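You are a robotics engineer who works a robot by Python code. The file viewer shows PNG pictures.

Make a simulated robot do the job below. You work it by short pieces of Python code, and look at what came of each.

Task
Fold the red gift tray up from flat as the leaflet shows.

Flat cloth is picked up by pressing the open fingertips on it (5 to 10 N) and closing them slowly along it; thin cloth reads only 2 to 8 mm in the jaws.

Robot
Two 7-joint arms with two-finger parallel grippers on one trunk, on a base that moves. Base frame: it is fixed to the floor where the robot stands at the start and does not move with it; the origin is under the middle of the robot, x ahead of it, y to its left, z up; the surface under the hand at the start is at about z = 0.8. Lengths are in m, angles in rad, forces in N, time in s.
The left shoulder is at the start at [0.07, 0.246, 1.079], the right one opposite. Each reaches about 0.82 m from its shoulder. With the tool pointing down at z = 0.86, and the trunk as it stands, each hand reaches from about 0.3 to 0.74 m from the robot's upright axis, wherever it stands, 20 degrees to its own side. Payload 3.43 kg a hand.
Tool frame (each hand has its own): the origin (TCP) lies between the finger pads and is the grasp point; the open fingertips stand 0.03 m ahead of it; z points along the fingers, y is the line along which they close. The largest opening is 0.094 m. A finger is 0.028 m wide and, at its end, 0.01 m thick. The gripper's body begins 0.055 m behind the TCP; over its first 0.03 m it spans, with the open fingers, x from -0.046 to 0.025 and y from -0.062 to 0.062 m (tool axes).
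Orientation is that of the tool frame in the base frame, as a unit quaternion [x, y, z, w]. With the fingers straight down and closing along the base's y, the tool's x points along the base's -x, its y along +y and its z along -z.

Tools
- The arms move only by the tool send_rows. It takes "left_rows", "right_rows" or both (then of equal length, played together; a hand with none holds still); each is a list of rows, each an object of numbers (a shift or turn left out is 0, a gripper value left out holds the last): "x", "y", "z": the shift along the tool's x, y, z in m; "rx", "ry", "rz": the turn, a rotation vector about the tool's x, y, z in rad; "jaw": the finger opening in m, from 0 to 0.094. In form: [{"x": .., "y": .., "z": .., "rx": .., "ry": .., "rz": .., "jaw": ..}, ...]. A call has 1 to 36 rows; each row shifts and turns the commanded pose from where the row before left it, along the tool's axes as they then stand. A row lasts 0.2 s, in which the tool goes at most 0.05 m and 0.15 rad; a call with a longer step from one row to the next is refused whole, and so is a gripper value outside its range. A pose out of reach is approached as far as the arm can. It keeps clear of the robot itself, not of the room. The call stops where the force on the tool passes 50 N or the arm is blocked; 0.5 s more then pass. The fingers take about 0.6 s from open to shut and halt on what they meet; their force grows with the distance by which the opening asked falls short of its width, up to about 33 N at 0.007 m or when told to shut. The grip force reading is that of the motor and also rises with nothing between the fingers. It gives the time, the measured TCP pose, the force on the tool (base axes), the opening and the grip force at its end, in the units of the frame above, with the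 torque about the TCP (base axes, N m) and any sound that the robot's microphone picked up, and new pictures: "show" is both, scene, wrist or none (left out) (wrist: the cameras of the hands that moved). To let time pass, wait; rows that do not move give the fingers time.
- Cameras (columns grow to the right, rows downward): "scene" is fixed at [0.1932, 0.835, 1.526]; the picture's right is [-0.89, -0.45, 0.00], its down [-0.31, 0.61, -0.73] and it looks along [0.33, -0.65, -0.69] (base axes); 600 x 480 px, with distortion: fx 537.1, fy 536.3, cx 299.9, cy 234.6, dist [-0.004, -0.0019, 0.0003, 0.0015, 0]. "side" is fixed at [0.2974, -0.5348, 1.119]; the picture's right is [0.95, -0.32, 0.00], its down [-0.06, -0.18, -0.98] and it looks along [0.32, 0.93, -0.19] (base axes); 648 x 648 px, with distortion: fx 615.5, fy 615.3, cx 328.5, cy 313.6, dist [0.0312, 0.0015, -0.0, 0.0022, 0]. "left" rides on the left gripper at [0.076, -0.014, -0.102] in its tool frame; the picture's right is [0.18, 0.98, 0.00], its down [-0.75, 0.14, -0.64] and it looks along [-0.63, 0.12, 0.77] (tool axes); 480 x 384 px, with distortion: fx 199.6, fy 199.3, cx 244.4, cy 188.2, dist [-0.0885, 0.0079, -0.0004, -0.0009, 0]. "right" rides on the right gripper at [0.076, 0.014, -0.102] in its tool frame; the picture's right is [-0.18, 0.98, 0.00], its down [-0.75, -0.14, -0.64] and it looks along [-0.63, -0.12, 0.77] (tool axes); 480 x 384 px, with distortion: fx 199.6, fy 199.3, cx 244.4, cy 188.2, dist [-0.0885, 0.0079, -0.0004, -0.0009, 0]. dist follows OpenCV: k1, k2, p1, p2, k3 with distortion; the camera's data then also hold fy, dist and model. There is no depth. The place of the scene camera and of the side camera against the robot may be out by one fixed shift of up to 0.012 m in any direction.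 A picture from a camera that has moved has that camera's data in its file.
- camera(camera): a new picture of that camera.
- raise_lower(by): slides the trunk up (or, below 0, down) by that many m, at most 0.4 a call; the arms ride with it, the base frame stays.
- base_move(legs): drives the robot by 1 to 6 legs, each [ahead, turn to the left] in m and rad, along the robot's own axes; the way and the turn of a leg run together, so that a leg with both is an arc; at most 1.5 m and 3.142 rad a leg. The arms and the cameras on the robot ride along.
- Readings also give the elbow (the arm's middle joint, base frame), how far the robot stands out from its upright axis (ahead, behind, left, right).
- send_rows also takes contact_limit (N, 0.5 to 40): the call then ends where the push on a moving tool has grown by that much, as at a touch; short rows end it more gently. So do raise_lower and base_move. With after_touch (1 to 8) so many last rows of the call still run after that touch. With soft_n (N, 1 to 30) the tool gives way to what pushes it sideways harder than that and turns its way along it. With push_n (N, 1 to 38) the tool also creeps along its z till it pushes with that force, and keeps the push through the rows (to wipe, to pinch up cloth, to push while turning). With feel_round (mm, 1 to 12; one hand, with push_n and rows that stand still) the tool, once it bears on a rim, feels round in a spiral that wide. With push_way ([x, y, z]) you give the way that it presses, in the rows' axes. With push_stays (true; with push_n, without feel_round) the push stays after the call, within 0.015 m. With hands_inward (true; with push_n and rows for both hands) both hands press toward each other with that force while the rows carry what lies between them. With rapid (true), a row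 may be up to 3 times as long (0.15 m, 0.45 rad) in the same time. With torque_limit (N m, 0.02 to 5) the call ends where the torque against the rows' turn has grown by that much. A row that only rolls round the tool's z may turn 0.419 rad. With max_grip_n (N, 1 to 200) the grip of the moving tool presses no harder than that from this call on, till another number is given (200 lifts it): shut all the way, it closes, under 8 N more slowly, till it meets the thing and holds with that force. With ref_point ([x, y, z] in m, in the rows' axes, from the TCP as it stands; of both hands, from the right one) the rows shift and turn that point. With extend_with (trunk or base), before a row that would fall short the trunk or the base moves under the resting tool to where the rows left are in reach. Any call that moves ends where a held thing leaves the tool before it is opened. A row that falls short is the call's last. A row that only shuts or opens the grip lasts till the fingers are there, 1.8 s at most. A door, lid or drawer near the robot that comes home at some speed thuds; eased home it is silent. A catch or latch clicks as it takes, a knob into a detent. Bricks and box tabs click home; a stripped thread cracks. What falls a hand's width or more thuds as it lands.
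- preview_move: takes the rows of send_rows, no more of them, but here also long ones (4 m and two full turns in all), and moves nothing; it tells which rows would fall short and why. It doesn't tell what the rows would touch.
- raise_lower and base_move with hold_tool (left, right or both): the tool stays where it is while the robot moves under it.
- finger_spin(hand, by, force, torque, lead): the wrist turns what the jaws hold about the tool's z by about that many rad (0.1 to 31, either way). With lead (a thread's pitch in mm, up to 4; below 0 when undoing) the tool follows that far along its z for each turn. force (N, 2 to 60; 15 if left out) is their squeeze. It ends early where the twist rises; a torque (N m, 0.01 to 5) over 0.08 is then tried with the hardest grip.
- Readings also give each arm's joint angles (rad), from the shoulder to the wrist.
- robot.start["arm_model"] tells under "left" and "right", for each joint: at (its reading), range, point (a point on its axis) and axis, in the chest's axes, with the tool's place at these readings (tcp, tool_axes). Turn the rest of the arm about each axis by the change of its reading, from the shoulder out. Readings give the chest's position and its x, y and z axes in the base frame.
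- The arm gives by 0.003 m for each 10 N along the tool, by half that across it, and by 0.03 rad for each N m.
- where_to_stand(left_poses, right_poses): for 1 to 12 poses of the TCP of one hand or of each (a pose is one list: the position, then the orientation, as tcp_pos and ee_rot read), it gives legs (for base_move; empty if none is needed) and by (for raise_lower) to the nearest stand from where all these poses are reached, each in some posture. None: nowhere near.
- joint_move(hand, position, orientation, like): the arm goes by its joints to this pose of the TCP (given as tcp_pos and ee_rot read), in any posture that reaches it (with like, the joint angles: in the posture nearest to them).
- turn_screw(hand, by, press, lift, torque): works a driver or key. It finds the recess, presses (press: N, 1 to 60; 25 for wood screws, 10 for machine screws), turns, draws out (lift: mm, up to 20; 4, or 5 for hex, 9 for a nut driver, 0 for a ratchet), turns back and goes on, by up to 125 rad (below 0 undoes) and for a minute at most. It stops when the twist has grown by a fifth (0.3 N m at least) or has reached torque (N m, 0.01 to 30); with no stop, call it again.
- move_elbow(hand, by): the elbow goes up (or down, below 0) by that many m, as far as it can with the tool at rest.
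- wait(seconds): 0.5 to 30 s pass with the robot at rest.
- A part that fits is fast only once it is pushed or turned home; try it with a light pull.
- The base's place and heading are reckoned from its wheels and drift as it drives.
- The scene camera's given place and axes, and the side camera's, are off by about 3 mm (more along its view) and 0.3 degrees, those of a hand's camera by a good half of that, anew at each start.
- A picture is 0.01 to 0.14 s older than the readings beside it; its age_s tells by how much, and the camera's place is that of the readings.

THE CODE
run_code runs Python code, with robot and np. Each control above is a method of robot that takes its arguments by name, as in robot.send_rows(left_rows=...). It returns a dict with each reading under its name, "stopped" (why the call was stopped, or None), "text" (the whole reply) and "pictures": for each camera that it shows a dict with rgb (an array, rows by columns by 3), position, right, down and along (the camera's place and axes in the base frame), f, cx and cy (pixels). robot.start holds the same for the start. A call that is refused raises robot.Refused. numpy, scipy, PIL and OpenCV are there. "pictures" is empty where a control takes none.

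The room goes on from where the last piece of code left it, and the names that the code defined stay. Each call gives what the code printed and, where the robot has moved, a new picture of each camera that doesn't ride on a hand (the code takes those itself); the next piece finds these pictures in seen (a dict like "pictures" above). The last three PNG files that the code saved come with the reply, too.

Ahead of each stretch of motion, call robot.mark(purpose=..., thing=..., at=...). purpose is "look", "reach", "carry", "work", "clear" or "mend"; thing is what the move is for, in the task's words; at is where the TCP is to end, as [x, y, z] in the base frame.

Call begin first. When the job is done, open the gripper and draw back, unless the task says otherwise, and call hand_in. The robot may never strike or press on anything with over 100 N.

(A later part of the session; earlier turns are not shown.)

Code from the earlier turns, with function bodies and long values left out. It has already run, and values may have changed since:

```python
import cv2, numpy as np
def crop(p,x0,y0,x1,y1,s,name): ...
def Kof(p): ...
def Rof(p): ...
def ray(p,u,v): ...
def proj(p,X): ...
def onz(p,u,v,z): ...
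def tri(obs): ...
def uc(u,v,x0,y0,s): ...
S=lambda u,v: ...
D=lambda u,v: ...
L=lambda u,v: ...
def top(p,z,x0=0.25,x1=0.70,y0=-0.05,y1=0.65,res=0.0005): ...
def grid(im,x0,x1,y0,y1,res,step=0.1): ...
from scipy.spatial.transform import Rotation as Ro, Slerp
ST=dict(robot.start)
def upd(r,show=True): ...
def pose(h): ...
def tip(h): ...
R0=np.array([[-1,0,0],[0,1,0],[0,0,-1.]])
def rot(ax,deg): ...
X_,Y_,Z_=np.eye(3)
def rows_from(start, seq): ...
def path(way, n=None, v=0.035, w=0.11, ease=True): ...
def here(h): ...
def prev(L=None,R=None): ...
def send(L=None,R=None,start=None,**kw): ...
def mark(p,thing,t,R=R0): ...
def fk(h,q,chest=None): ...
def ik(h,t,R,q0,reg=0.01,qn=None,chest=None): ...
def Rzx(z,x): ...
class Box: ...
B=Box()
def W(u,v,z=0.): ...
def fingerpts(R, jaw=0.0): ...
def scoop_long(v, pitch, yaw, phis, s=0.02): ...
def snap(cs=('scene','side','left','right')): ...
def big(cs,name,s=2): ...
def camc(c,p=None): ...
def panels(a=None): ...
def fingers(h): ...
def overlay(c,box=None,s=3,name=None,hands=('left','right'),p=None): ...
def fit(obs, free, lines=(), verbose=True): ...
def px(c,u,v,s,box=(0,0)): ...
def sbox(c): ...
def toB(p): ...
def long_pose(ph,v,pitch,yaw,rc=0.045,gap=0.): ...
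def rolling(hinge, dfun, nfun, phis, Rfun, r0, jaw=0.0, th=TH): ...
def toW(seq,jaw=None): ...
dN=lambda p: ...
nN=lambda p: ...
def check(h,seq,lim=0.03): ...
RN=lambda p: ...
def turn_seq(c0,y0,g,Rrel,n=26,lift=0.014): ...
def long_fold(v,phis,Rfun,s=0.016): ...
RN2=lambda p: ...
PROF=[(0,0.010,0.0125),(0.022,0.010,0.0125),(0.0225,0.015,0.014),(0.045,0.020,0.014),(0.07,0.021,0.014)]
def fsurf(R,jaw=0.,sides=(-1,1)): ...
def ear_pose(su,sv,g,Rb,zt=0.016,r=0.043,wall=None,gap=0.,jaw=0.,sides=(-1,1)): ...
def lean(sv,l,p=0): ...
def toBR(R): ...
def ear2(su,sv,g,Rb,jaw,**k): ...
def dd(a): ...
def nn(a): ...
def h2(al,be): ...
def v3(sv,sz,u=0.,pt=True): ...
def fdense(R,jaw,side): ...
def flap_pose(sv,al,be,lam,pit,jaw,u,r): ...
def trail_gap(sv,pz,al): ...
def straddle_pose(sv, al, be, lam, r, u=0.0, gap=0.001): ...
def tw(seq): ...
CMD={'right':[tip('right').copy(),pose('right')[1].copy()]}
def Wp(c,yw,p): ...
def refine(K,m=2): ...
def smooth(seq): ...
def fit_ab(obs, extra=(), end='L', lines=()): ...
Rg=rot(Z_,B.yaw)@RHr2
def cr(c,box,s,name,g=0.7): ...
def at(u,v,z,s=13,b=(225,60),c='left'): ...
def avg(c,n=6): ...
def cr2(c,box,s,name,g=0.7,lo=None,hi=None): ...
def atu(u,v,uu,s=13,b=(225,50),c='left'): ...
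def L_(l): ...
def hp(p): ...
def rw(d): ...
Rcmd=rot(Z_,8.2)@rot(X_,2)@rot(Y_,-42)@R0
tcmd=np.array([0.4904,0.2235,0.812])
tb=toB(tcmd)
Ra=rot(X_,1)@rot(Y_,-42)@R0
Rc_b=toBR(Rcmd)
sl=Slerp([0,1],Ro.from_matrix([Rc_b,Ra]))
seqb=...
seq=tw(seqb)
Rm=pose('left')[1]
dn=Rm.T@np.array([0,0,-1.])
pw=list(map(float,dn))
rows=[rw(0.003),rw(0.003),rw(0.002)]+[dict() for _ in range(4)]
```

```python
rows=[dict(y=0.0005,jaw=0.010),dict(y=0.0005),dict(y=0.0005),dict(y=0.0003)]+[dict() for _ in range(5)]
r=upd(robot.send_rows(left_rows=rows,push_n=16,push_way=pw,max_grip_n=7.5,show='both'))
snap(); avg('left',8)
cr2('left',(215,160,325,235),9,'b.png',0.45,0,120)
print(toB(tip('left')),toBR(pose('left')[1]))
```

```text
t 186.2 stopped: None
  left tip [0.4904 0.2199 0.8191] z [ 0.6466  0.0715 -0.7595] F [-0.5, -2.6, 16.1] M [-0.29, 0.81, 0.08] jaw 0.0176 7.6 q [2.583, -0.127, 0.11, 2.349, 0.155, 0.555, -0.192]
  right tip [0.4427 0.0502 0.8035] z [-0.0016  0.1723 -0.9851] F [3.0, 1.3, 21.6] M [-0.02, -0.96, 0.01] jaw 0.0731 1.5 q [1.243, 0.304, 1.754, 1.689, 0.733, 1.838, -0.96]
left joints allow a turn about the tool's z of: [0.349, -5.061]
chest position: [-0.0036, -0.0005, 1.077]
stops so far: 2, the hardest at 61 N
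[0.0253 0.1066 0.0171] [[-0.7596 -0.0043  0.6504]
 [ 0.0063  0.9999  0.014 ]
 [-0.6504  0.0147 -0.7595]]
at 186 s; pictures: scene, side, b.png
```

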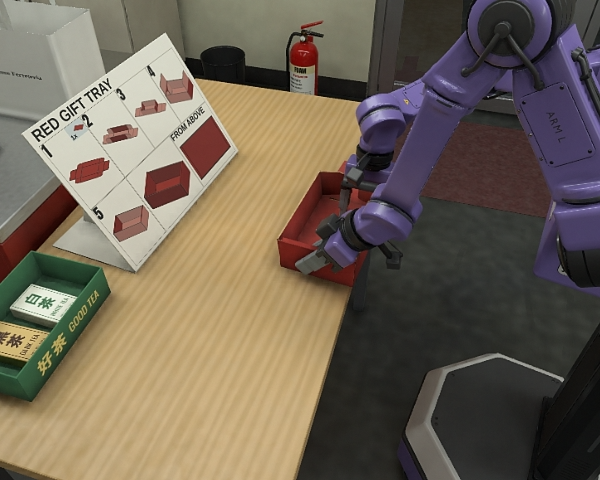

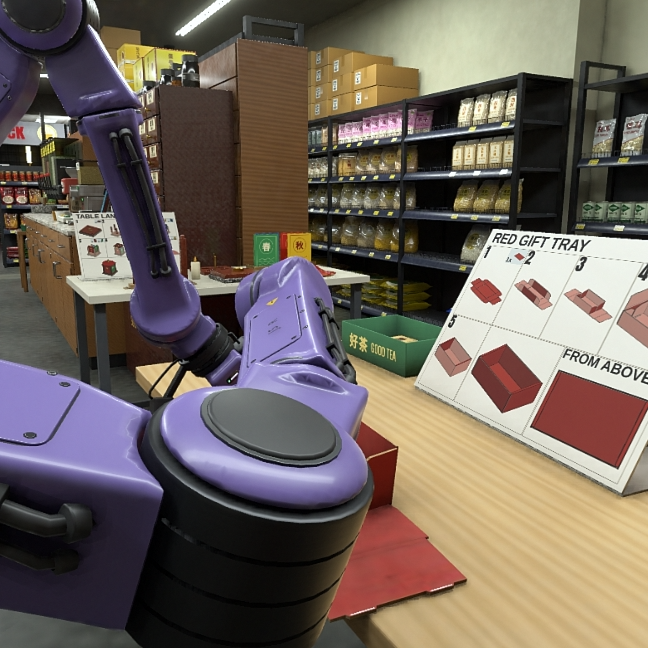

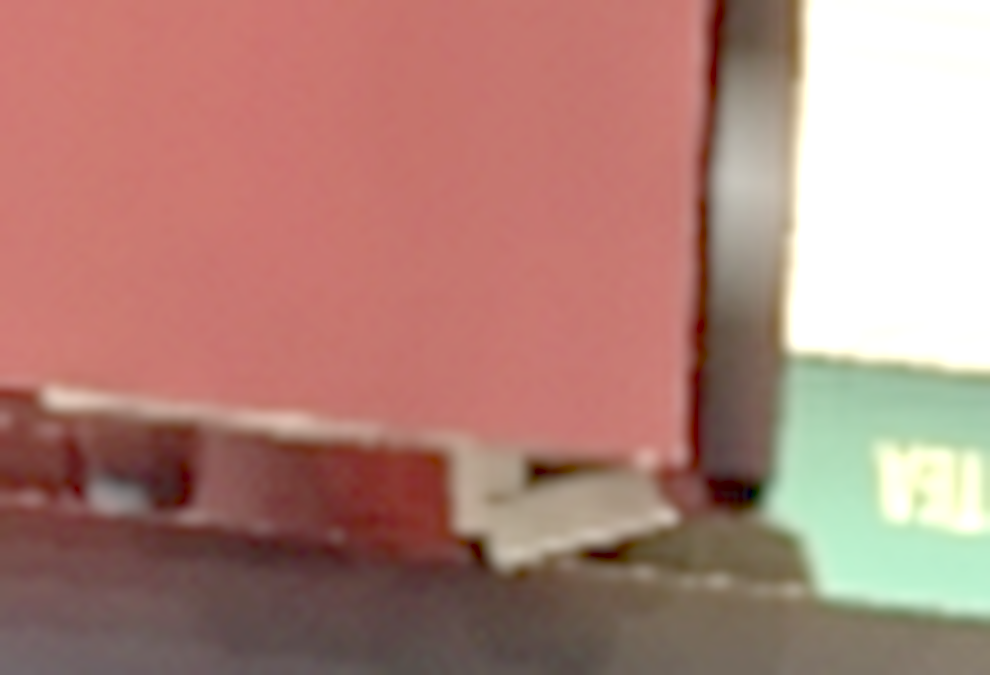

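```python
rows=[dict(y=0.0004,jaw=0.0),dict(y=0.0004),dict(y=0.0004)]+[dict() for _ in range(5)]
r=upd(robot.send_rows(left_rows=rows,push_n=13,push_way=pw,max_grip_n=13,show='both'))
snap(); avg('left',8)
cr2('left',(215,160,325,235),9,'b.png',0.45,0,120)
print(toB(tip('left')),toBR(pose('left')[1]))
```

```text
t 188.1 stopped: None
  left tip [0.4903 0.2226 0.8204] z [ 0.6481  0.0696 -0.7583] F [-0.3, -1.1, 12.2] M [-0.29, 0.99, 0.02] jaw 0.0141 10.1 q [2.585, -0.122, 0.106, 2.351, 0.152, 0.557, -0.192]
  right tip [0.4426 0.0502 0.8034] z [-0.0016  0.1723 -0.9851] F [3.1, 1.1, 20.9] M [-0.04, -0.99, 0.03] jaw 0.073 2.2 q [1.243, 0.304, 1.754, 1.689, 0.733, 1.838, -0.96]
left joints allow a turn about the tool's z of: [0.349, -5.061]
chest position: [-0.0035, -0.0003, 1.077]
stops so far: 2, the hardest at 61 N
[0.0255 0.1093 0.0184] [[-0.7584 -0.0036  0.6517]
 [ 0.0056  0.9999  0.012 ]
 [-0.6517  0.0128 -0.7583]]
at 188 s; pictures: scene, side, b.png
```

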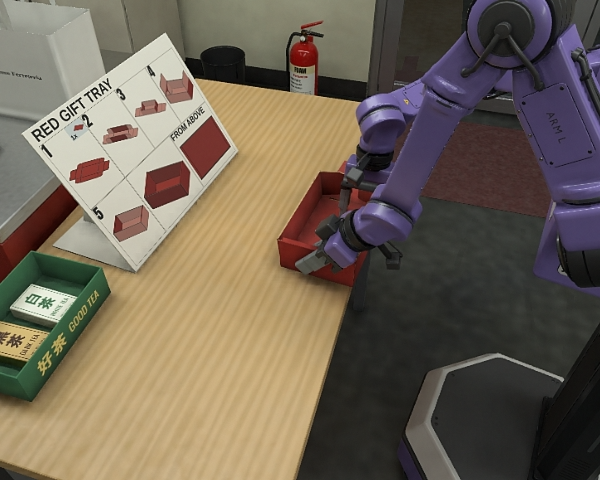

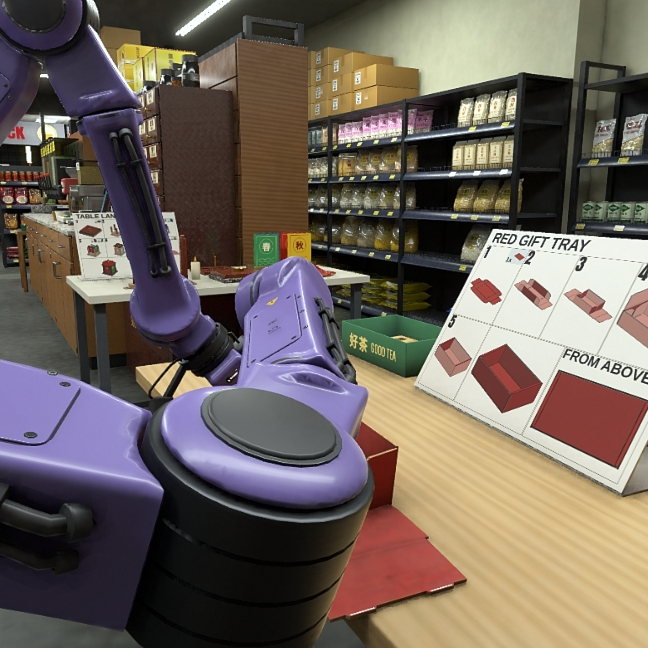

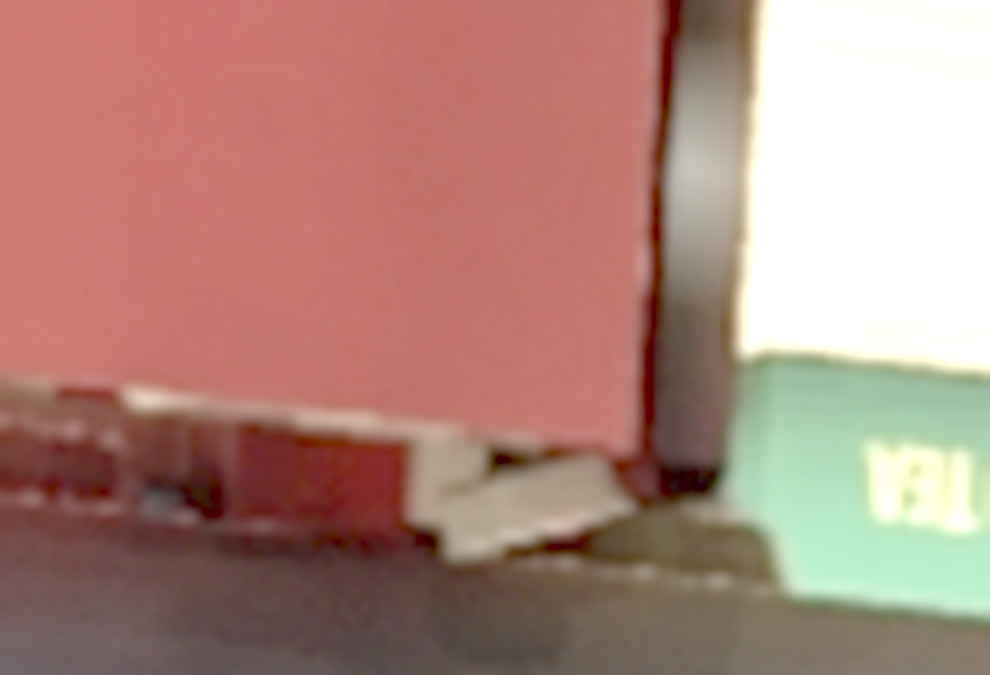

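```python
rows=[rw(0.003),rw(0.003),rw(0.002)]+[dict() for _ in range(6)]
r=upd(robot.send_rows(left_rows=rows,push_n=35,push_way=pw,max_grip_n=10,show='both'))
snap(); avg('left',8)
cr2('left',(215,160,325,235),9,'b.png',0.45,0,120)
print(toB(tip('left')),toBR(pose('left')[1]))
```

```text
t 190.0 stopped: None
  left tip [0.4903 0.2219 0.8162] z [ 0.6371  0.068  -0.7678] F [1.6, -0.7, 34.1] M [-0.34, 1.78, 0.07] jaw 0.0141 10.4 q [2.576, -0.115, 0.103, 2.342, 0.154, 0.539, -0.19]
  right tip [0.4415 0.0498 0.8037] z [ 0.0022  0.174  -0.9847] F [5.8, 3.0, 21.0] M [0.07, -1.01, 0.07] jaw 0.0733 3.0 q [1.241, 0.304, 1.754, 1.691, 0.73, 1.833, -0.96]
left joints allow a turn about the tool's z of: [0.349, -5.061]
chest position: [-0.0047, -0.0006, 1.0772]
stops so far: 2, the hardest at 61 N
[0.0254 0.1086 0.0142] [[-0.7679 -0.0048  0.6406]
 [ 0.0033  0.9999  0.0114]
 [-0.6406  0.0109 -0.7678]]
at 190 s; pictures: scene, side, b.png
```

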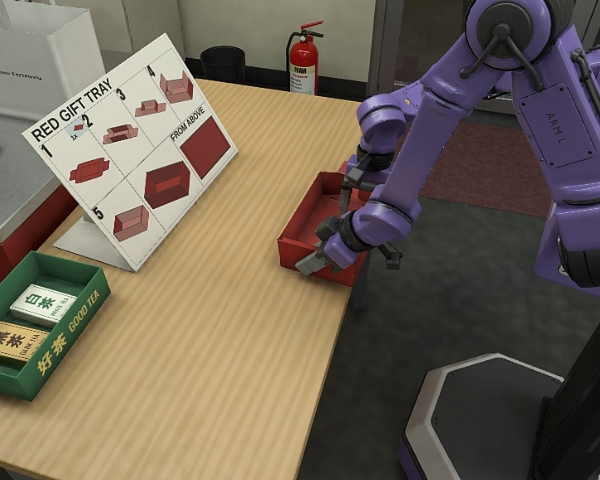

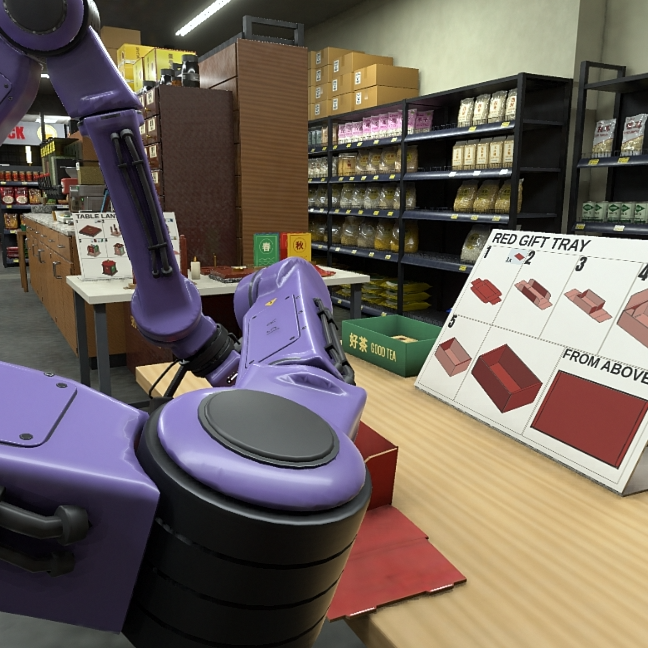

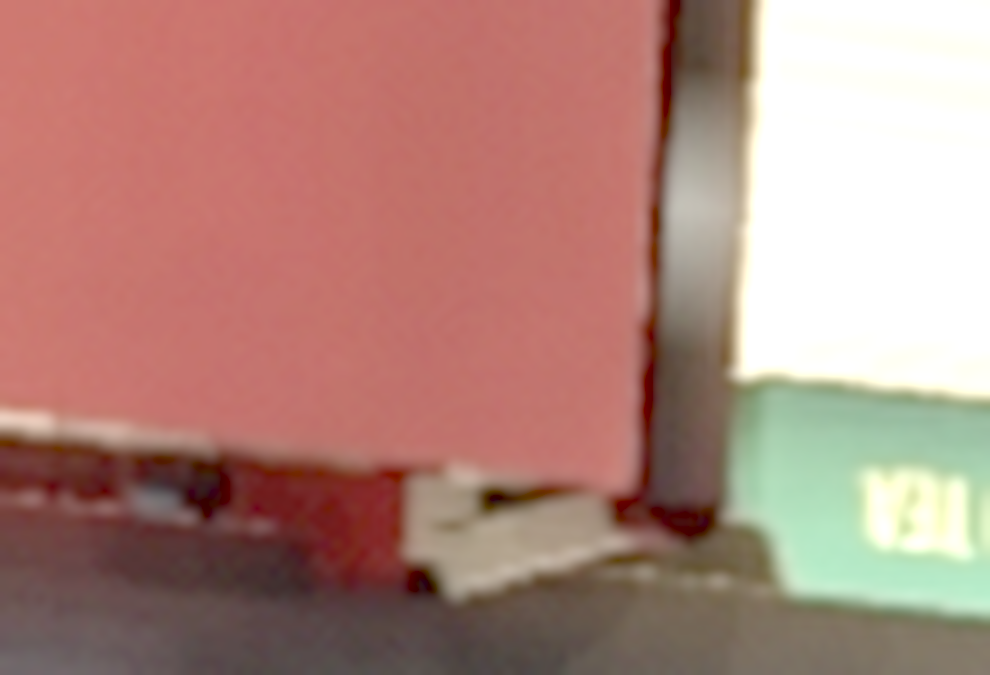

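```python
rows=[dict(jaw=0.0)]+[dict() for _ in range(6)]
r=upd(robot.send_rows(left_rows=rows,push_n=32,push_way=pw,max_grip_n=33,show='both'))
snap(); avg('left',8)
cr2('left',(215,160,325,235),9,'b.png',0.45,0,120)
print(toB(tip('left')),toBR(pose('left')[1]))
```

```text
t 191.6 stopped: None
  left tip [0.4903 0.2213 0.8171] z [ 0.635   0.0698 -0.7694] F [1.6, 1.2, 31.2] M [-0.41, 1.43, 0.14] jaw 0.0131 33.4 q [2.574, -0.119, 0.103, 2.342, 0.157, 0.538, -0.192]
  right tip [0.4414 0.0498 0.8037] z [ 0.0009  0.1726 -0.985 ] F [4.4, 2.3, 20.6] M [0.04, -1.01, 0.09] jaw 0.0733 2.8 q [1.241, 0.304, 1.754, 1.691, 0.731, 1.834, -0.96]
left joints allow a turn about the tool's z of: [0.349, -5.061]
chest position: [-0.0046, -0.0004, 1.0772]
stops so far: 2, the hardest at 61 N
[0.0254 0.108  0.0151] [[-0.7695 -0.0054  0.6387]
 [ 0.0041  0.9999  0.0133]
 [-0.6387  0.0129 -0.7694]]
at 192 s; pictures: scene, side, b.png
```

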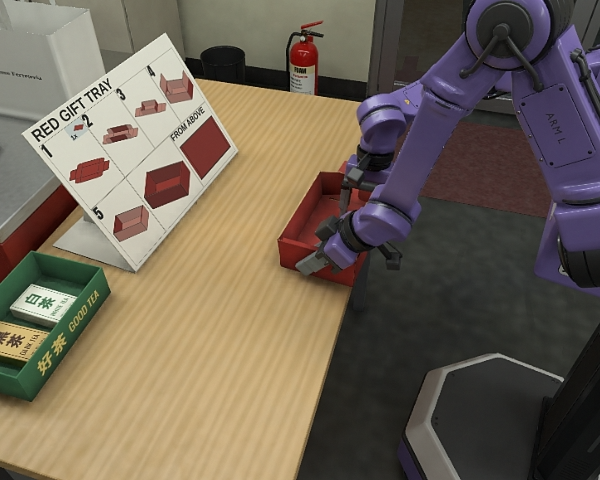

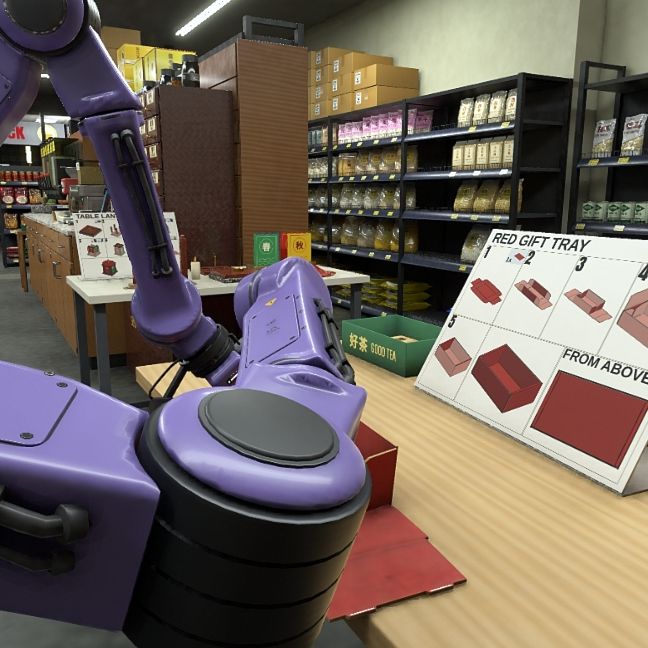

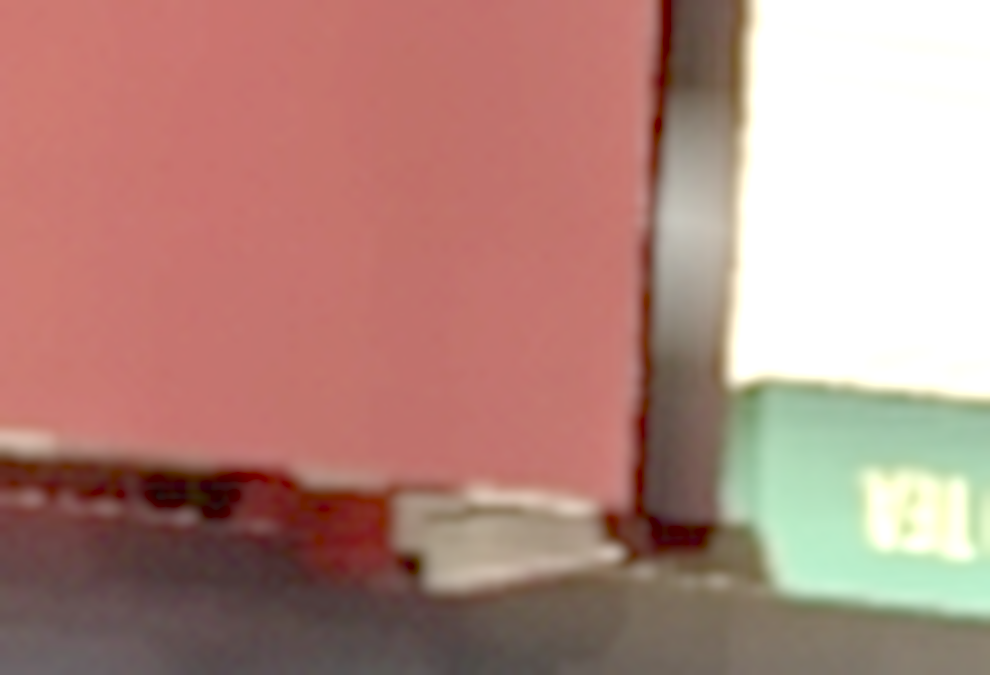

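```python
rows=[dict(jaw=0.0)]+[dict() for _ in range(6)]
r=upd(robot.send_rows(left_rows=rows,push_n=36,push_way=pw,max_grip_n=10,show='both'))
snap(); avg('left',8)
cr2('left',(215,160,325,235),9,'b.png',0.45,0,120)
print(toB(tip('left')),toBR(pose('left')[1]))
```

```text
t 193.2 stopped: None
  left tip [0.4903 0.2212 0.8167] z [ 0.6369  0.0711 -0.7676] F [2.1, 2.4, 34.2] M [-0.32, 1.75, 0.02] jaw 0.0137 11.9 q [2.573, -0.119, 0.103, 2.34, 0.157, 0.536, -0.192]
  right tip [0.4413 0.0498 0.8037] z [ 0.0009  0.1726 -0.985 ] F [3.5, 1.2, 21.8] M [-0.02, -1.01, 0.09] jaw 0.0731 2.2 q [1.241, 0.304, 1.752, 1.689, 0.731, 1.834, -0.96]
left joints allow a turn about the tool's z of: [0.349, -5.061]
chest position: [-0.0049, -0.0005, 1.0772]
heard: click, click
stops so far: 2, the hardest at 61 N
[0.0254 0.1079 0.0147] [[-0.7678 -0.0043  0.6407]
 [ 0.0066  0.9999  0.0145]
 [-0.6407  0.0153 -0.7676]]
at 193 s; pictures: scene, side, b.png
```

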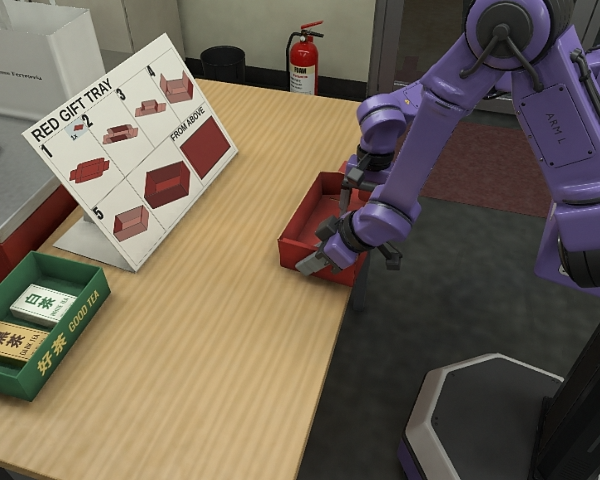

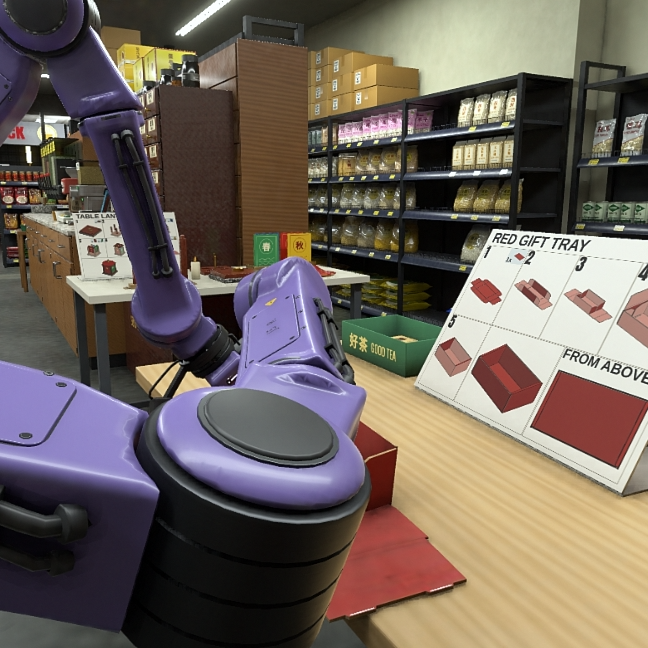

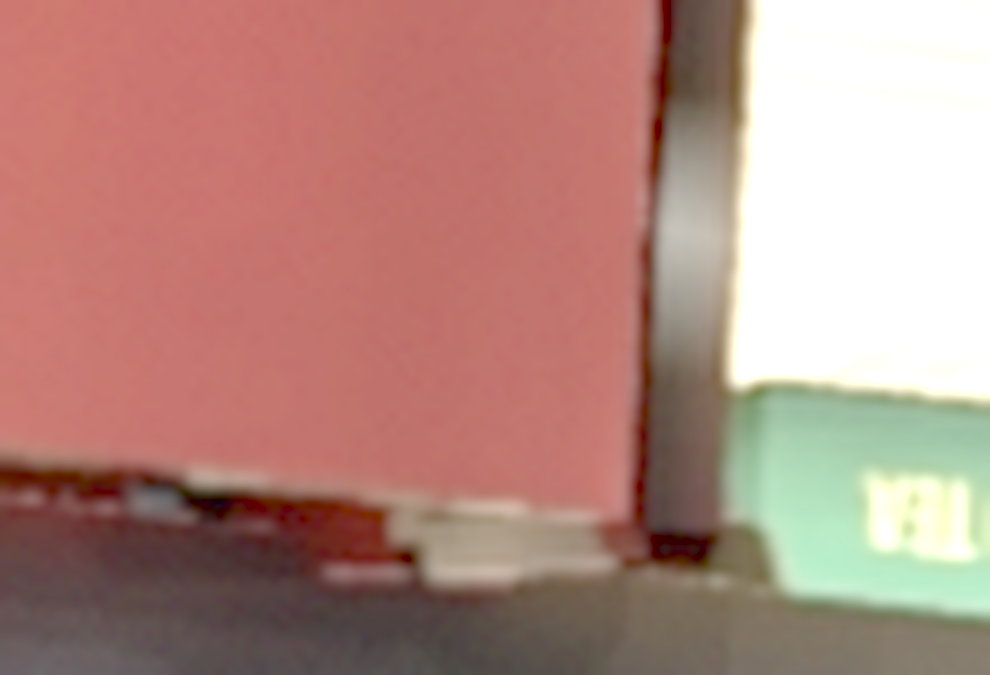

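```python
avg('scene',8); avg('side',4); avg('right',2)
B.a.update(L=90,Ls=78,Li=102,N=89,F=88)
overlay('scene',box=(265,150,405,300),s=7,name='a.png')
overlay('side',box=(300,400,500,640),s=4,name='b.png')
def handpts(R,jaw):
    F=[]
    for s in np.arange(0,0.086,0.004):
        t=np.interp(s,[p[0] for p in PROF],[p[1] for p in PROF]); w=np.interp(s,[p[0] for p in PROF],[p[2] for p in PROF])
        for sd in(-1,1):
            for sx in(-1,0,1):
                for e in(0,1): F.append((sx*w,sd*(jaw/2+e*t),-s,sd))
    def boxp(xr,yr,sr,tag):
        o=[]
        for x in np.linspace(*xr,5):
            for y in np.linspace(*yr,13):
                for s in np.linspace(*sr,4): o.append((x,y,-s,tag))
        return o
    F+=boxp((-0.023,0.023),(-0.05,0.05),(0.085,0.10),2)+boxp((-0.025,0.025),(-0.062,0.062),(0.10,0.135),2)+boxp((-0.046,-0.02),(-0.02,0.02),(0.10,0.14),2)+boxp((-0.04,0.04),(-0.04,0.04),(0.135,0.22),2)+boxp((0.062,0.10),(-0.032,0.032),(0.118,0.16),3)
    F=np.array(F); return F[:,:3]@R.T,F[:,3]
def polyd(X,Q):
    n=np.cross(Q[1]-Q[0],Q[2]-Q[0]); n/=np.linalg.norm(n); h=(X-Q[0])@n; Y=X-np.outer(h,n); ins=np.ones(len(X),bool); d=np.full(len(X),9.)
    for i in range(len(Q)):
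        a,b=Q[i],Q[(i+1)%len(Q)]; e=b-a; ins&=(np.cross(e,Y-a)@n)>=0
        t=np.clip((X-a)@e/(e@e),0,1); d=np.minimum(d,np.linalg.norm(X-a-np.outer(t,e),axis=1))
    return np.where(ins,abs(h),d)
def clear(pz,ang=None):
    t,R,j=pz; a=dict(B.a); a.update(ang or {}); pn=panels(a); X,tag=handpts(R,j); X=X+t; out={}
    for nm,m in (('f-',tag==-1),('f+',tag==1),('body',tag==2),('cam',tag==3)):
        ds={k:polyd(X[m],Q).min() for k,Q in pn.items() if not k.startswith('slot')}
        e=(0.441-0.187*X[m][:,1]-X[m][:,0])*0.983; hz=X[m][:,2]-0.7985
        ds['table']=np.where((e>0)&(hz>0),np.hypot(e,hz),np.maximum(e,hz)).min()
        k=min(ds,key=ds.get); out[nm]=f'{k}:{ds[k]*1000:.0f}'
    return out
```

```text
at 193 s; pictures: a.png, b.png
```

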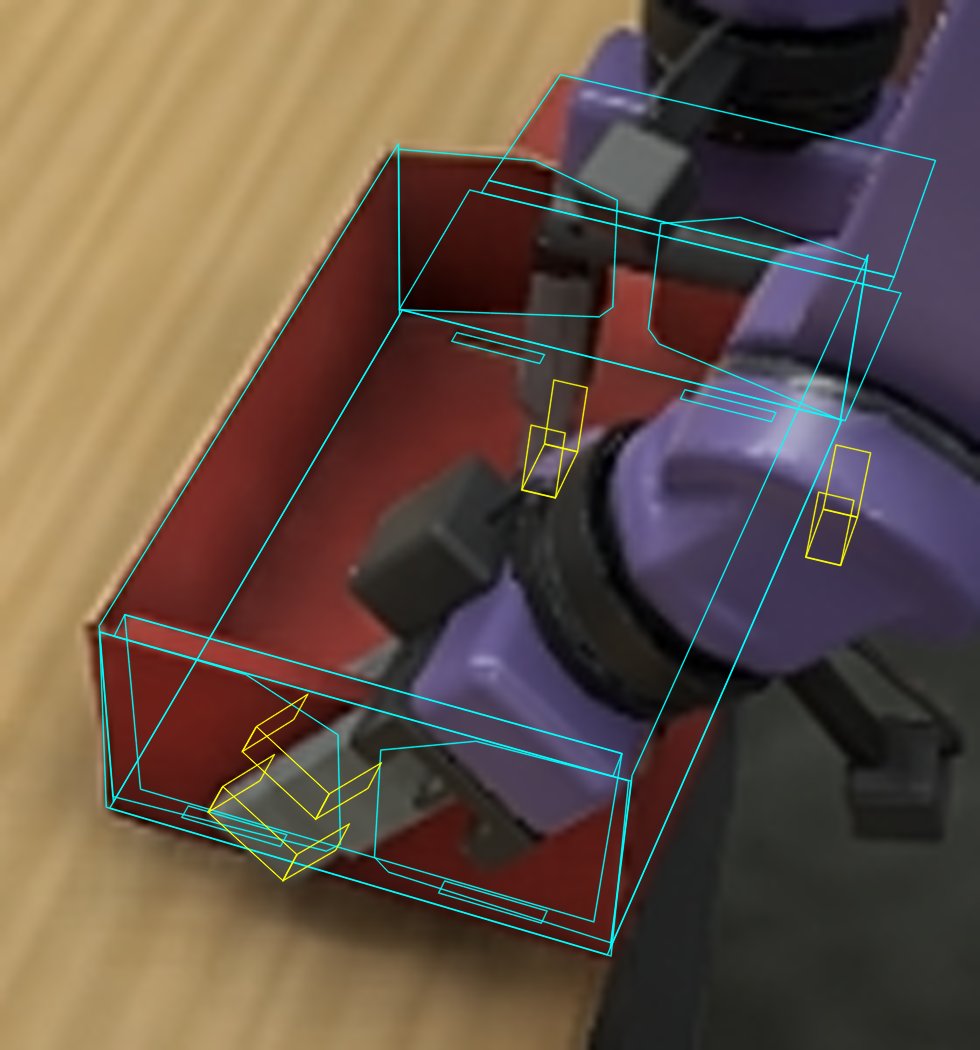

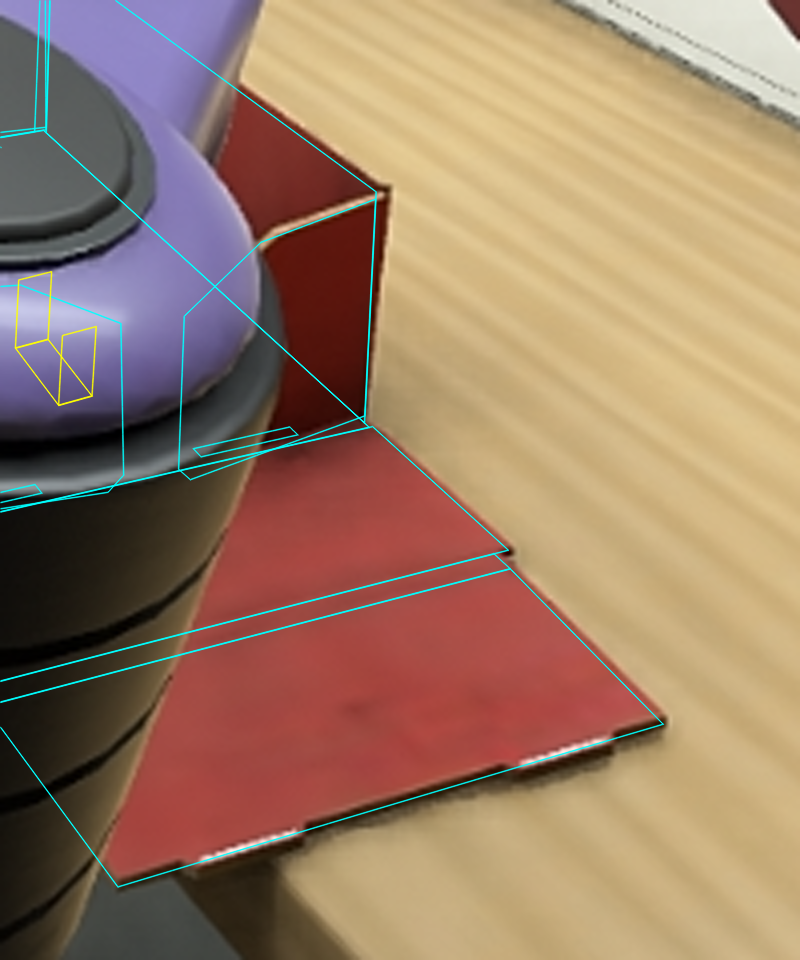

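```python
B.a['F']=86.3
KR=[(-4,0,38,26,0,-0.058,0.038),(4,0,38,26,0,-0.058,0.038),(12,2,38,26,0,-0.057,0.038),(22,4,39,26,0,-0.052,0.038),(33,7,41,27,0.004,-0.042,0.038),(44,10,44,28,0.012,-0.030,0.038),(54,13,48,30,0.024,-0.017,0.038),(64,18,52,32,0.036,-0.004,0.038),(73,24,55,34,0.046,0.008,0.038),(81,32,56,36,0.052,0.018,0.038),(86,44,55,38,0.054,0.025,0.038),(88,59,52,40,0.055,0.029,0.037),(89,74,45,41,0.055,0.030,0.037)]
def sp2(sv,al,be,lam,r,u,p=42,gap=0.001):
    t,_,j=straddle_pose(sv,al,be,lam,r,u,gap); ax=-lean(sv,lam)[:,2]
    return t+ax*0.0125*np.sin(np.radians(p)),lean(sv,lam,p),j
KK=refine(KR); fr=smooth([flap_pose(-1,*k) for k in KK])
for k,p in zip(KK,fr):
    print(np.round(k[:4]),np.round(p[0],4),round(p[2],3),clear(tw([p])[0],dict(R=max(k[0],0),Rs=k[1]/2,Ri=k[1]/2,NR=max(79,k[0]),FR=max(75,k[0]))))
K2R=[(89,86,39,.037),(89,97,32,.038),(89,110,24,.039),(89,124,16,.040),(89,137,10,.041),(89,150,5,.042),(89,161,2,.042)]
for k in K2R:
    p=sp2(-1,*k,0.030); print(k,np.round(p[0],4),round(p[2],3),clear(tw([p])[0],dict(R=k[0],Rs=k[1]/2,Ri=k[1]/2,NR=90,FR=90)))
```

```text
[-4.  0. 38. 26.] [-0.058  -0.2223 -0.0608] 0.0 {'f-': 'table:15', 'f+': 'Ri:8', 'body': 'Ri:26', 'cam': 'Ri:104'}
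[ 0.  0. 38. 26.] [-0.058  -0.2258 -0.0521] 0.0 {'f-': 'table:15', 'f+': 'Ri:3', 'body': 'Ri:34', 'cam': 'Ri:105'}
[ 4.  0. 38. 26.] [-0.0579 -0.2288 -0.0431] 0.0 {'f-': 'table:15', 'f+': 'Ri:3', 'body': 'Ri:36', 'cam': 'Ri:106'}
[ 8.  1. 38. 26.] [-0.0576 -0.2313 -0.0325] 0.0 {'f-': 'table:15', 'f+': 'Ri:3', 'body': 'Ri:39', 'cam': 'Ri:106'}
[12.  2. 38. 26.] [-0.0567 -0.2323 -0.0187] 0.0 {'f-': 'table:14', 'f+': 'Ri:2', 'body': 'Ri:42', 'cam': 'Ri:107'}
[17.  3. 38. 26.] [-0.0548 -0.2313 -0.0024] 0.0 {'f-': 'table:13', 'f+': 'Ri:2', 'body': 'Ri:45', 'cam': 'Ri:106'}
[22.  4. 39. 26.] [-0.0517 -0.2286  0.0139] 0.0 {'f-': 'table:18', 'f+': 'Ri:3', 'body': 'Ri:48', 'cam': 'Ri:105'}
[27.  5. 40. 26.] [-0.0473 -0.2244  0.0288] 0.001 {'f-': 'Ri:22', 'f+': 'Ri:3', 'body': 'Ri:49', 'cam': 'Ri:103'}
[33.  7. 41. 27.] [-0.0419 -0.2186  0.0424] 0.004 {'f-': 'Ri:25', 'f+': 'Ri:4', 'body': 'Ri:50', 'cam': 'Ri:100'}
[39.  8. 42. 27.] [-0.0361 -0.2116  0.0542] 0.007 {'f-': 'Ri:29', 'f+': 'Ri:4', 'body': 'Ri:49', 'cam': 'Ri:96'}
[44. 10. 44. 28.] [-0.0299 -0.2036  0.0638] 0.012 {'f-': 'Ri:30', 'f+': 'Ri:4', 'body': 'Ri:48', 'cam': 'Ri:92'}
[49. 11. 46. 29.] [-0.0235 -0.196   0.0706] 0.018 {'f-': 'Ri:31', 'f+': 'Ri:5', 'body': 'Ri:46', 'cam': 'Ri:88'}
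[54. 13. 48. 30.] [-0.017  -0.1891  0.0751] 0.024 {'f-': 'Ri:34', 'f+': 'Ri:3', 'body': 'Ri:46', 'cam': 'Ri:84'}
[59. 15. 50. 31.] [-0.0105 -0.1817  0.0783] 0.03 {'f-': 'Ri:36', 'f+': 'Ri:3', 'body': 'Ri:47', 'cam': 'Ri:82'}
[64. 18. 52. 32.] [-0.0041 -0.1732  0.0808] 0.036 {'f-': 'Ri:36', 'f+': 'Ri:3', 'body': 'Ri:49', 'cam': 'Ri:81'}
[69. 21. 54. 33.] [ 0.0021 -0.1642  0.0824] 0.041 {'f-': 'Rs:34', 'f+': 'Ri:3', 'body': 'Ri:52', 'cam': 'Ri:81'}
[73. 24. 55. 34.] [ 0.0079 -0.1546  0.0832] 0.046 {'f-': 'Rs:31', 'f+': 'Ri:3', 'body': 'Ri:55', 'cam': 'Ri:80'}
[77. 28. 56. 35.] [ 0.0132 -0.1446  0.0833] 0.05 {'f-': 'R:26', 'f+': 'Ri:3', 'body': 'Ri:59', 'cam': 'Ri:80'}
[81. 32. 56. 36.] [ 0.0178 -0.1346  0.0826] 0.052 {'f-': 'R:21', 'f+': 'Ri:2', 'body': 'Ri:61', 'cam': 'Ri:78'}
[84. 38. 56. 37.] [ 0.0217 -0.1254  0.0813] 0.053 {'f-': 'R:16', 'f+': 'Ri:3', 'body': 'Ri:63', 'cam': 'Ri:75'}
[86. 44. 55. 38.] [ 0.0248 -0.1178  0.0793] 0.054 {'f-': 'R:11', 'f+': 'Ri:2', 'body': 'Rs:60', 'cam': 'R:67'}
[87. 51. 54. 39.] [ 0.0272 -0.112   0.0768] 0.055 {'f-': 'R:7', 'f+': 'Ri:2', 'body': 'Rs:54', 'cam': 'R:60'}
[88. 59. 52. 40.] [ 0.0288 -0.1073  0.074 ] 0.055 {'f-': 'R:4', 'f+': 'Ri:2', 'body': 'Rs:49', 'cam': 'R:55'}
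[89. 66. 49. 41.] [ 0.0296 -0.1037  0.0712] 0.055 {'f-': 'R:2', 'f+': 'Ri:2', 'body': 'Rs:45', 'cam': 'R:51'}
[89. 74. 45. 41.] [ 0.03   -0.1008  0.0685] 0.055 {'f-': 'R:1', 'f+': 'Ri:2', 'body': 'Rs:42', 'cam': 'R:48'}
(89, 86, 39, 0.037) [ 0.03   -0.1     0.0627] 0.058 {'f-': 'R:4', 'f+': 'Ri:2', 'body': 'Rs:37', 'cam': 'R:44'}
(89, 97, 32, 0.038) [ 0.03   -0.0982  0.0592] 0.055 {'f-': 'R:4', 'f+': 'Ri:2', 'body': 'Rs:34', 'cam': 'R:42'}
(89, 110, 24, 0.039) [ 0.03   -0.097   0.0544] 0.052 {'f-': 'R:4', 'f+': 'Ri:2', 'body': 'Rs:31', 'cam': 'R:39'}
(89, 124, 16, 0.04) [ 0.03   -0.097   0.0487] 0.047 {'f-': 'R:4', 'f+': 'Ri:2', 'body': 'Rs:27', 'cam': 'R:36'}
(89, 137, 10, 0.041) [ 0.03   -0.0982  0.0429] 0.041 {'f-': 'R:4', 'f+': 'Ri:2', 'body': 'Rs:23', 'cam': 'R:34'}
(89, 150, 5, 0.042) [ 0.03   -0.1006  0.0373] 0.034 {'f-': 'R:4', 'f+': 'Ri:2', 'body': 'Rs:19', 'cam': 'R:31'}
(89, 161, 2, 0.042) [ 0.03   -0.1036  0.0337] 0.027 {'f-': 'R:4', 'f+': 'Ri:2', 'body': 'Rs:16', 'cam': 'R:29'}
at 193 s; pictures: none, as the robot has not moved
```

```python
tc=tip('right')+np.array([-0.0025,-0.0005,-0.0095]); Zr=-Rg[:,2]
Rs0=rot(Z_,B.yaw)@fr[0][1]
sl=Slerp([0,1],Ro.from_matrix([Rg,Rs0])); Ri_=lambda f: sl(f).as_matrix()
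print(np.degrees(Ro.from_matrix(Rg.T@Rs0).magnitude()))
way=[(tc,Rg,0.073),(tc+Zr*0.018+[-0.001,0,0],Rg,0.080),(W(-0.044,-0.067,0.060),Rg,0.080),(W(-0.052,-0.085,0.092),Ri_(0.10),0.07),(W(-0.075,-0.135,0.098),Ri_(0.38),0.04),(W(-0.098,-0.200,0.060),Ri_(0.70),0.01),(W(-0.100,-0.235,0.0),Ri_(0.92),0.0),(W(-0.080,-0.236,-0.042),Rs0,0.0),(W(-0.062,-0.231,-0.052),Rs0,0.0)]
app=path(way,n=22)
for p in app: print(np.round(toB(p[0]),3),round(p[2],3),clear(p))
stR={'right':(tc-0.03*Rg[:,2],Rg)}
full=app+tw(fr[2:13])
print(robot.preview_move(right_rows=rows_from(stR['right'],full))['text'])
full2=app[::2]+tw(fr[2::2]+[sp2(-1,*k,0.030) for k in K2R]+[(np.array([0.03,-0.109,0.016]),lean(-1,-1,42),0.013)])
print(robot.preview_move(right_rows=rows_from(stR['right'],full2))['text'])
```

```text
87.84293228192782
[-0.041 -0.06  -0.001] 0.076 {'f-': 'N:6', 'f+': 'table:-0', 'body': 'N:16', 'cam': 'N:63'}
[-0.042 -0.063  0.021] 0.08 {'f-': 'N:10', 'f+': 'base:18', 'body': 'N:38', 'cam': 'N:85'}
[-0.043 -0.066  0.051] 0.08 {'f-': 'N:12', 'f+': 'NR:45', 'body': 'N:68', 'cam': 'N:115'}
[-0.047 -0.073  0.076] 0.076 {'f-': 'N:16', 'f+': 'NR:45', 'body': 'N:91', 'cam': 'N:139'}
[-0.052 -0.085  0.092] 0.07 {'f-': 'N:27', 'f+': 'NR:44', 'body': 'N:107', 'cam': 'N:154'}
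[-0.057 -0.096  0.094] 0.064 {'f-': 'N:28', 'f+': 'NR:41', 'body': 'N:111', 'cam': 'N:156'}
[-0.062 -0.106  0.096] 0.057 {'f-': 'N:33', 'f+': 'NR:40', 'body': 'N:115', 'cam': 'N:158'}
[-0.067 -0.117  0.097] 0.051 {'f-': 'N:37', 'f+': 'NR:41', 'body': 'N:118', 'cam': 'N:161'}
[-0.072 -0.127  0.098] 0.044 {'f-': 'N:42', 'f+': 'N:43', 'body': 'N:122', 'cam': 'N:163'}
[-0.077 -0.139  0.098] 0.038 {'f-': 'N:49', 'f+': 'N:42', 'body': 'N:126', 'cam': 'N:165'}
[-0.082 -0.151  0.095] 0.033 {'f-': 'N:57', 'f+': 'N:44', 'body': 'N:128', 'cam': 'N:165'}
[-0.087 -0.164  0.088] 0.027 {'f-': 'N:66', 'f+': 'N:47', 'body': 'N:129', 'cam': 'N:165'}
[-0.092 -0.176  0.08 ] 0.021 {'f-': 'N:75', 'f+': 'N:54', 'body': 'N:128', 'cam': 'N:165'}
[-0.096 -0.188  0.07 ] 0.016 {'f-': 'Ri:69', 'f+': 'N:66', 'body': 'N:129', 'cam': 'N:167'}
[-0.098 -0.2    0.06 ] 0.01 {'f-': 'Ri:61', 'f+': 'Ri:67', 'body': 'N:131', 'cam': 'N:170'}
[-0.099 -0.212  0.048] 0.007 {'f-': 'Ri:52', 'f+': 'Ri:57', 'body': 'Ri:125', 'cam': 'N:175'}
[-0.1   -0.224  0.032] 0.005 {'f-': 'Ri:40', 'f+': 'Ri:44', 'body': 'Ri:116', 'cam': 'Ri:178'}
[-0.1   -0.233  0.014] 0.002 {'f-': 'Ri:30', 'f+': 'Ri:31', 'body': 'Ri:105', 'cam': 'Ri:169'}
[-0.099 -0.235 -0.008] 0.0 {'f-': 'Ri:24', 'f+': 'Ri:23', 'body': 'Ri:90', 'cam': 'Ri:158'}
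[-0.085 -0.236 -0.036] 0.0 {'f-': 'Ri:25', 'f+': 'Ri:20', 'body': 'Ri:64', 'cam': 'Ri:136'}
[-0.069 -0.233 -0.049] 0.0 {'f-': 'Ri:23', 'f+': 'Ri:12', 'body': 'Ri:45', 'cam': 'Ri:118'}
[-0.062 -0.231 -0.052] 0.0 {'f-': 'table:20', 'f+': 'Ri:7', 'body': 'Ri:39', 'cam': 'Ri:110'}
every row is in reach
every row is in reach
at 193 s; pictures: scene, side
```

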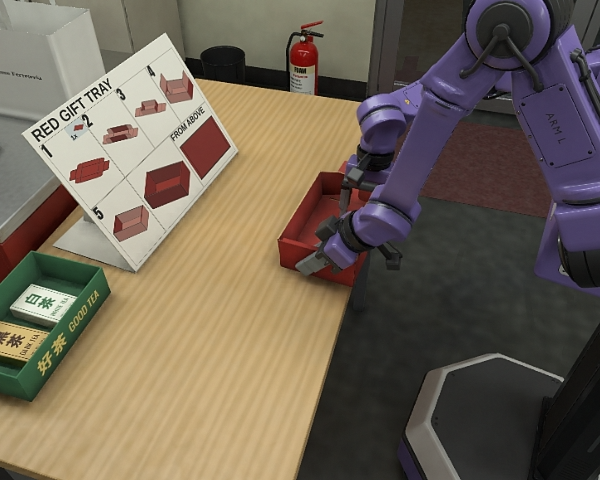

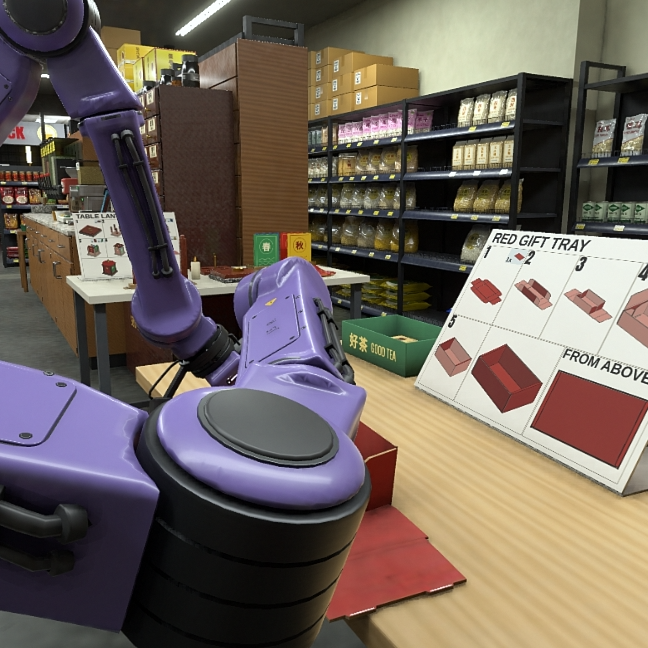

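```python
mark('work','left end wall, held to steady the red gift tray',tip('left'),pose('left')[1])
r=upd(robot.send_rows(left_rows=[dict(),dict(),dict()],push_n=26,push_way=pw,push_stays=True,max_grip_n=18))
check('right',app,0.035)
mark('reach','right end wall of the red gift tray',app[-1][0],app[-1][1])
r=send(R=app,start=stR,show='both')
snap(); avg('scene',4)
overlay('scene',box=(265,130,415,300),s=6,name='a.png')
overlay('right',s=2,name='b.png')
overlay('side',box=(200,330,500,640),s=3,name='c.png')
print(toB(tip('right')),ST['right_elbow'])
```

```text
t 194.0 stopped: None
  left tip [0.4903 0.2212 0.8167] z [ 0.6369  0.0699 -0.7677] F [1.6, -1.3, 26.3] M [-0.25, 1.94, 0.2] jaw 0.0135 15.4 q [2.574, -0.117, 0.103, 2.342, 0.155, 0.538, -0.19]
  right tip [0.4414 0.0498 0.8037] z [ 0.0024  0.1741 -0.9847] F [2.4, 1.5, 20.8] M [0.0, -1.04, 0.05] jaw 0.0731 2.2 q [1.243, 0.304, 1.752, 1.689, 0.731, 1.836, -0.958]
left joints allow a turn about the tool's z of: [0.349, -5.061]
chest position: [-0.0044, -0.0007, 1.077]
stops so far: 2, the hardest at 61 N
right steps mm [ 4 22 30 26 21 12 12 12 12 12 14 15 16 16 15 17 20 20 22 32 21  8]
t 198.9 stopped: None
  left tip [0.4904 0.2212 0.8168] z [ 0.637   0.0692 -0.7677] F [-1.9, -1.7, 25.1] M [-0.26, 1.38, 0.05] jaw 0.0135 16.0 q [2.58, -0.117, 0.103, 2.347, 0.154, 0.539, -0.19]
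  right tip [ 0.4313 -0.1227  0.7481] z [ 0.3904  0.5865 -0.7096] F [-0.2, 0.1, -0.5] M [-0.01, 0.01, 0.02] jaw 0.0 26.4 q [0.902, 1.262, 1.691, 2.244, 0.855, 0.606, -2.138]
right joints allow a turn about the tool's z of: [5.411, -3.84]
chest position: [-0.0015, -0.0017, 1.0773]
stops so far: 2, the hardest at 61 N
[-0.0638 -0.2295 -0.0539] [0.1619, -0.5136, 1.0078]
at 199 s; pictures: scene, side, a.png, b.png, c.png
```

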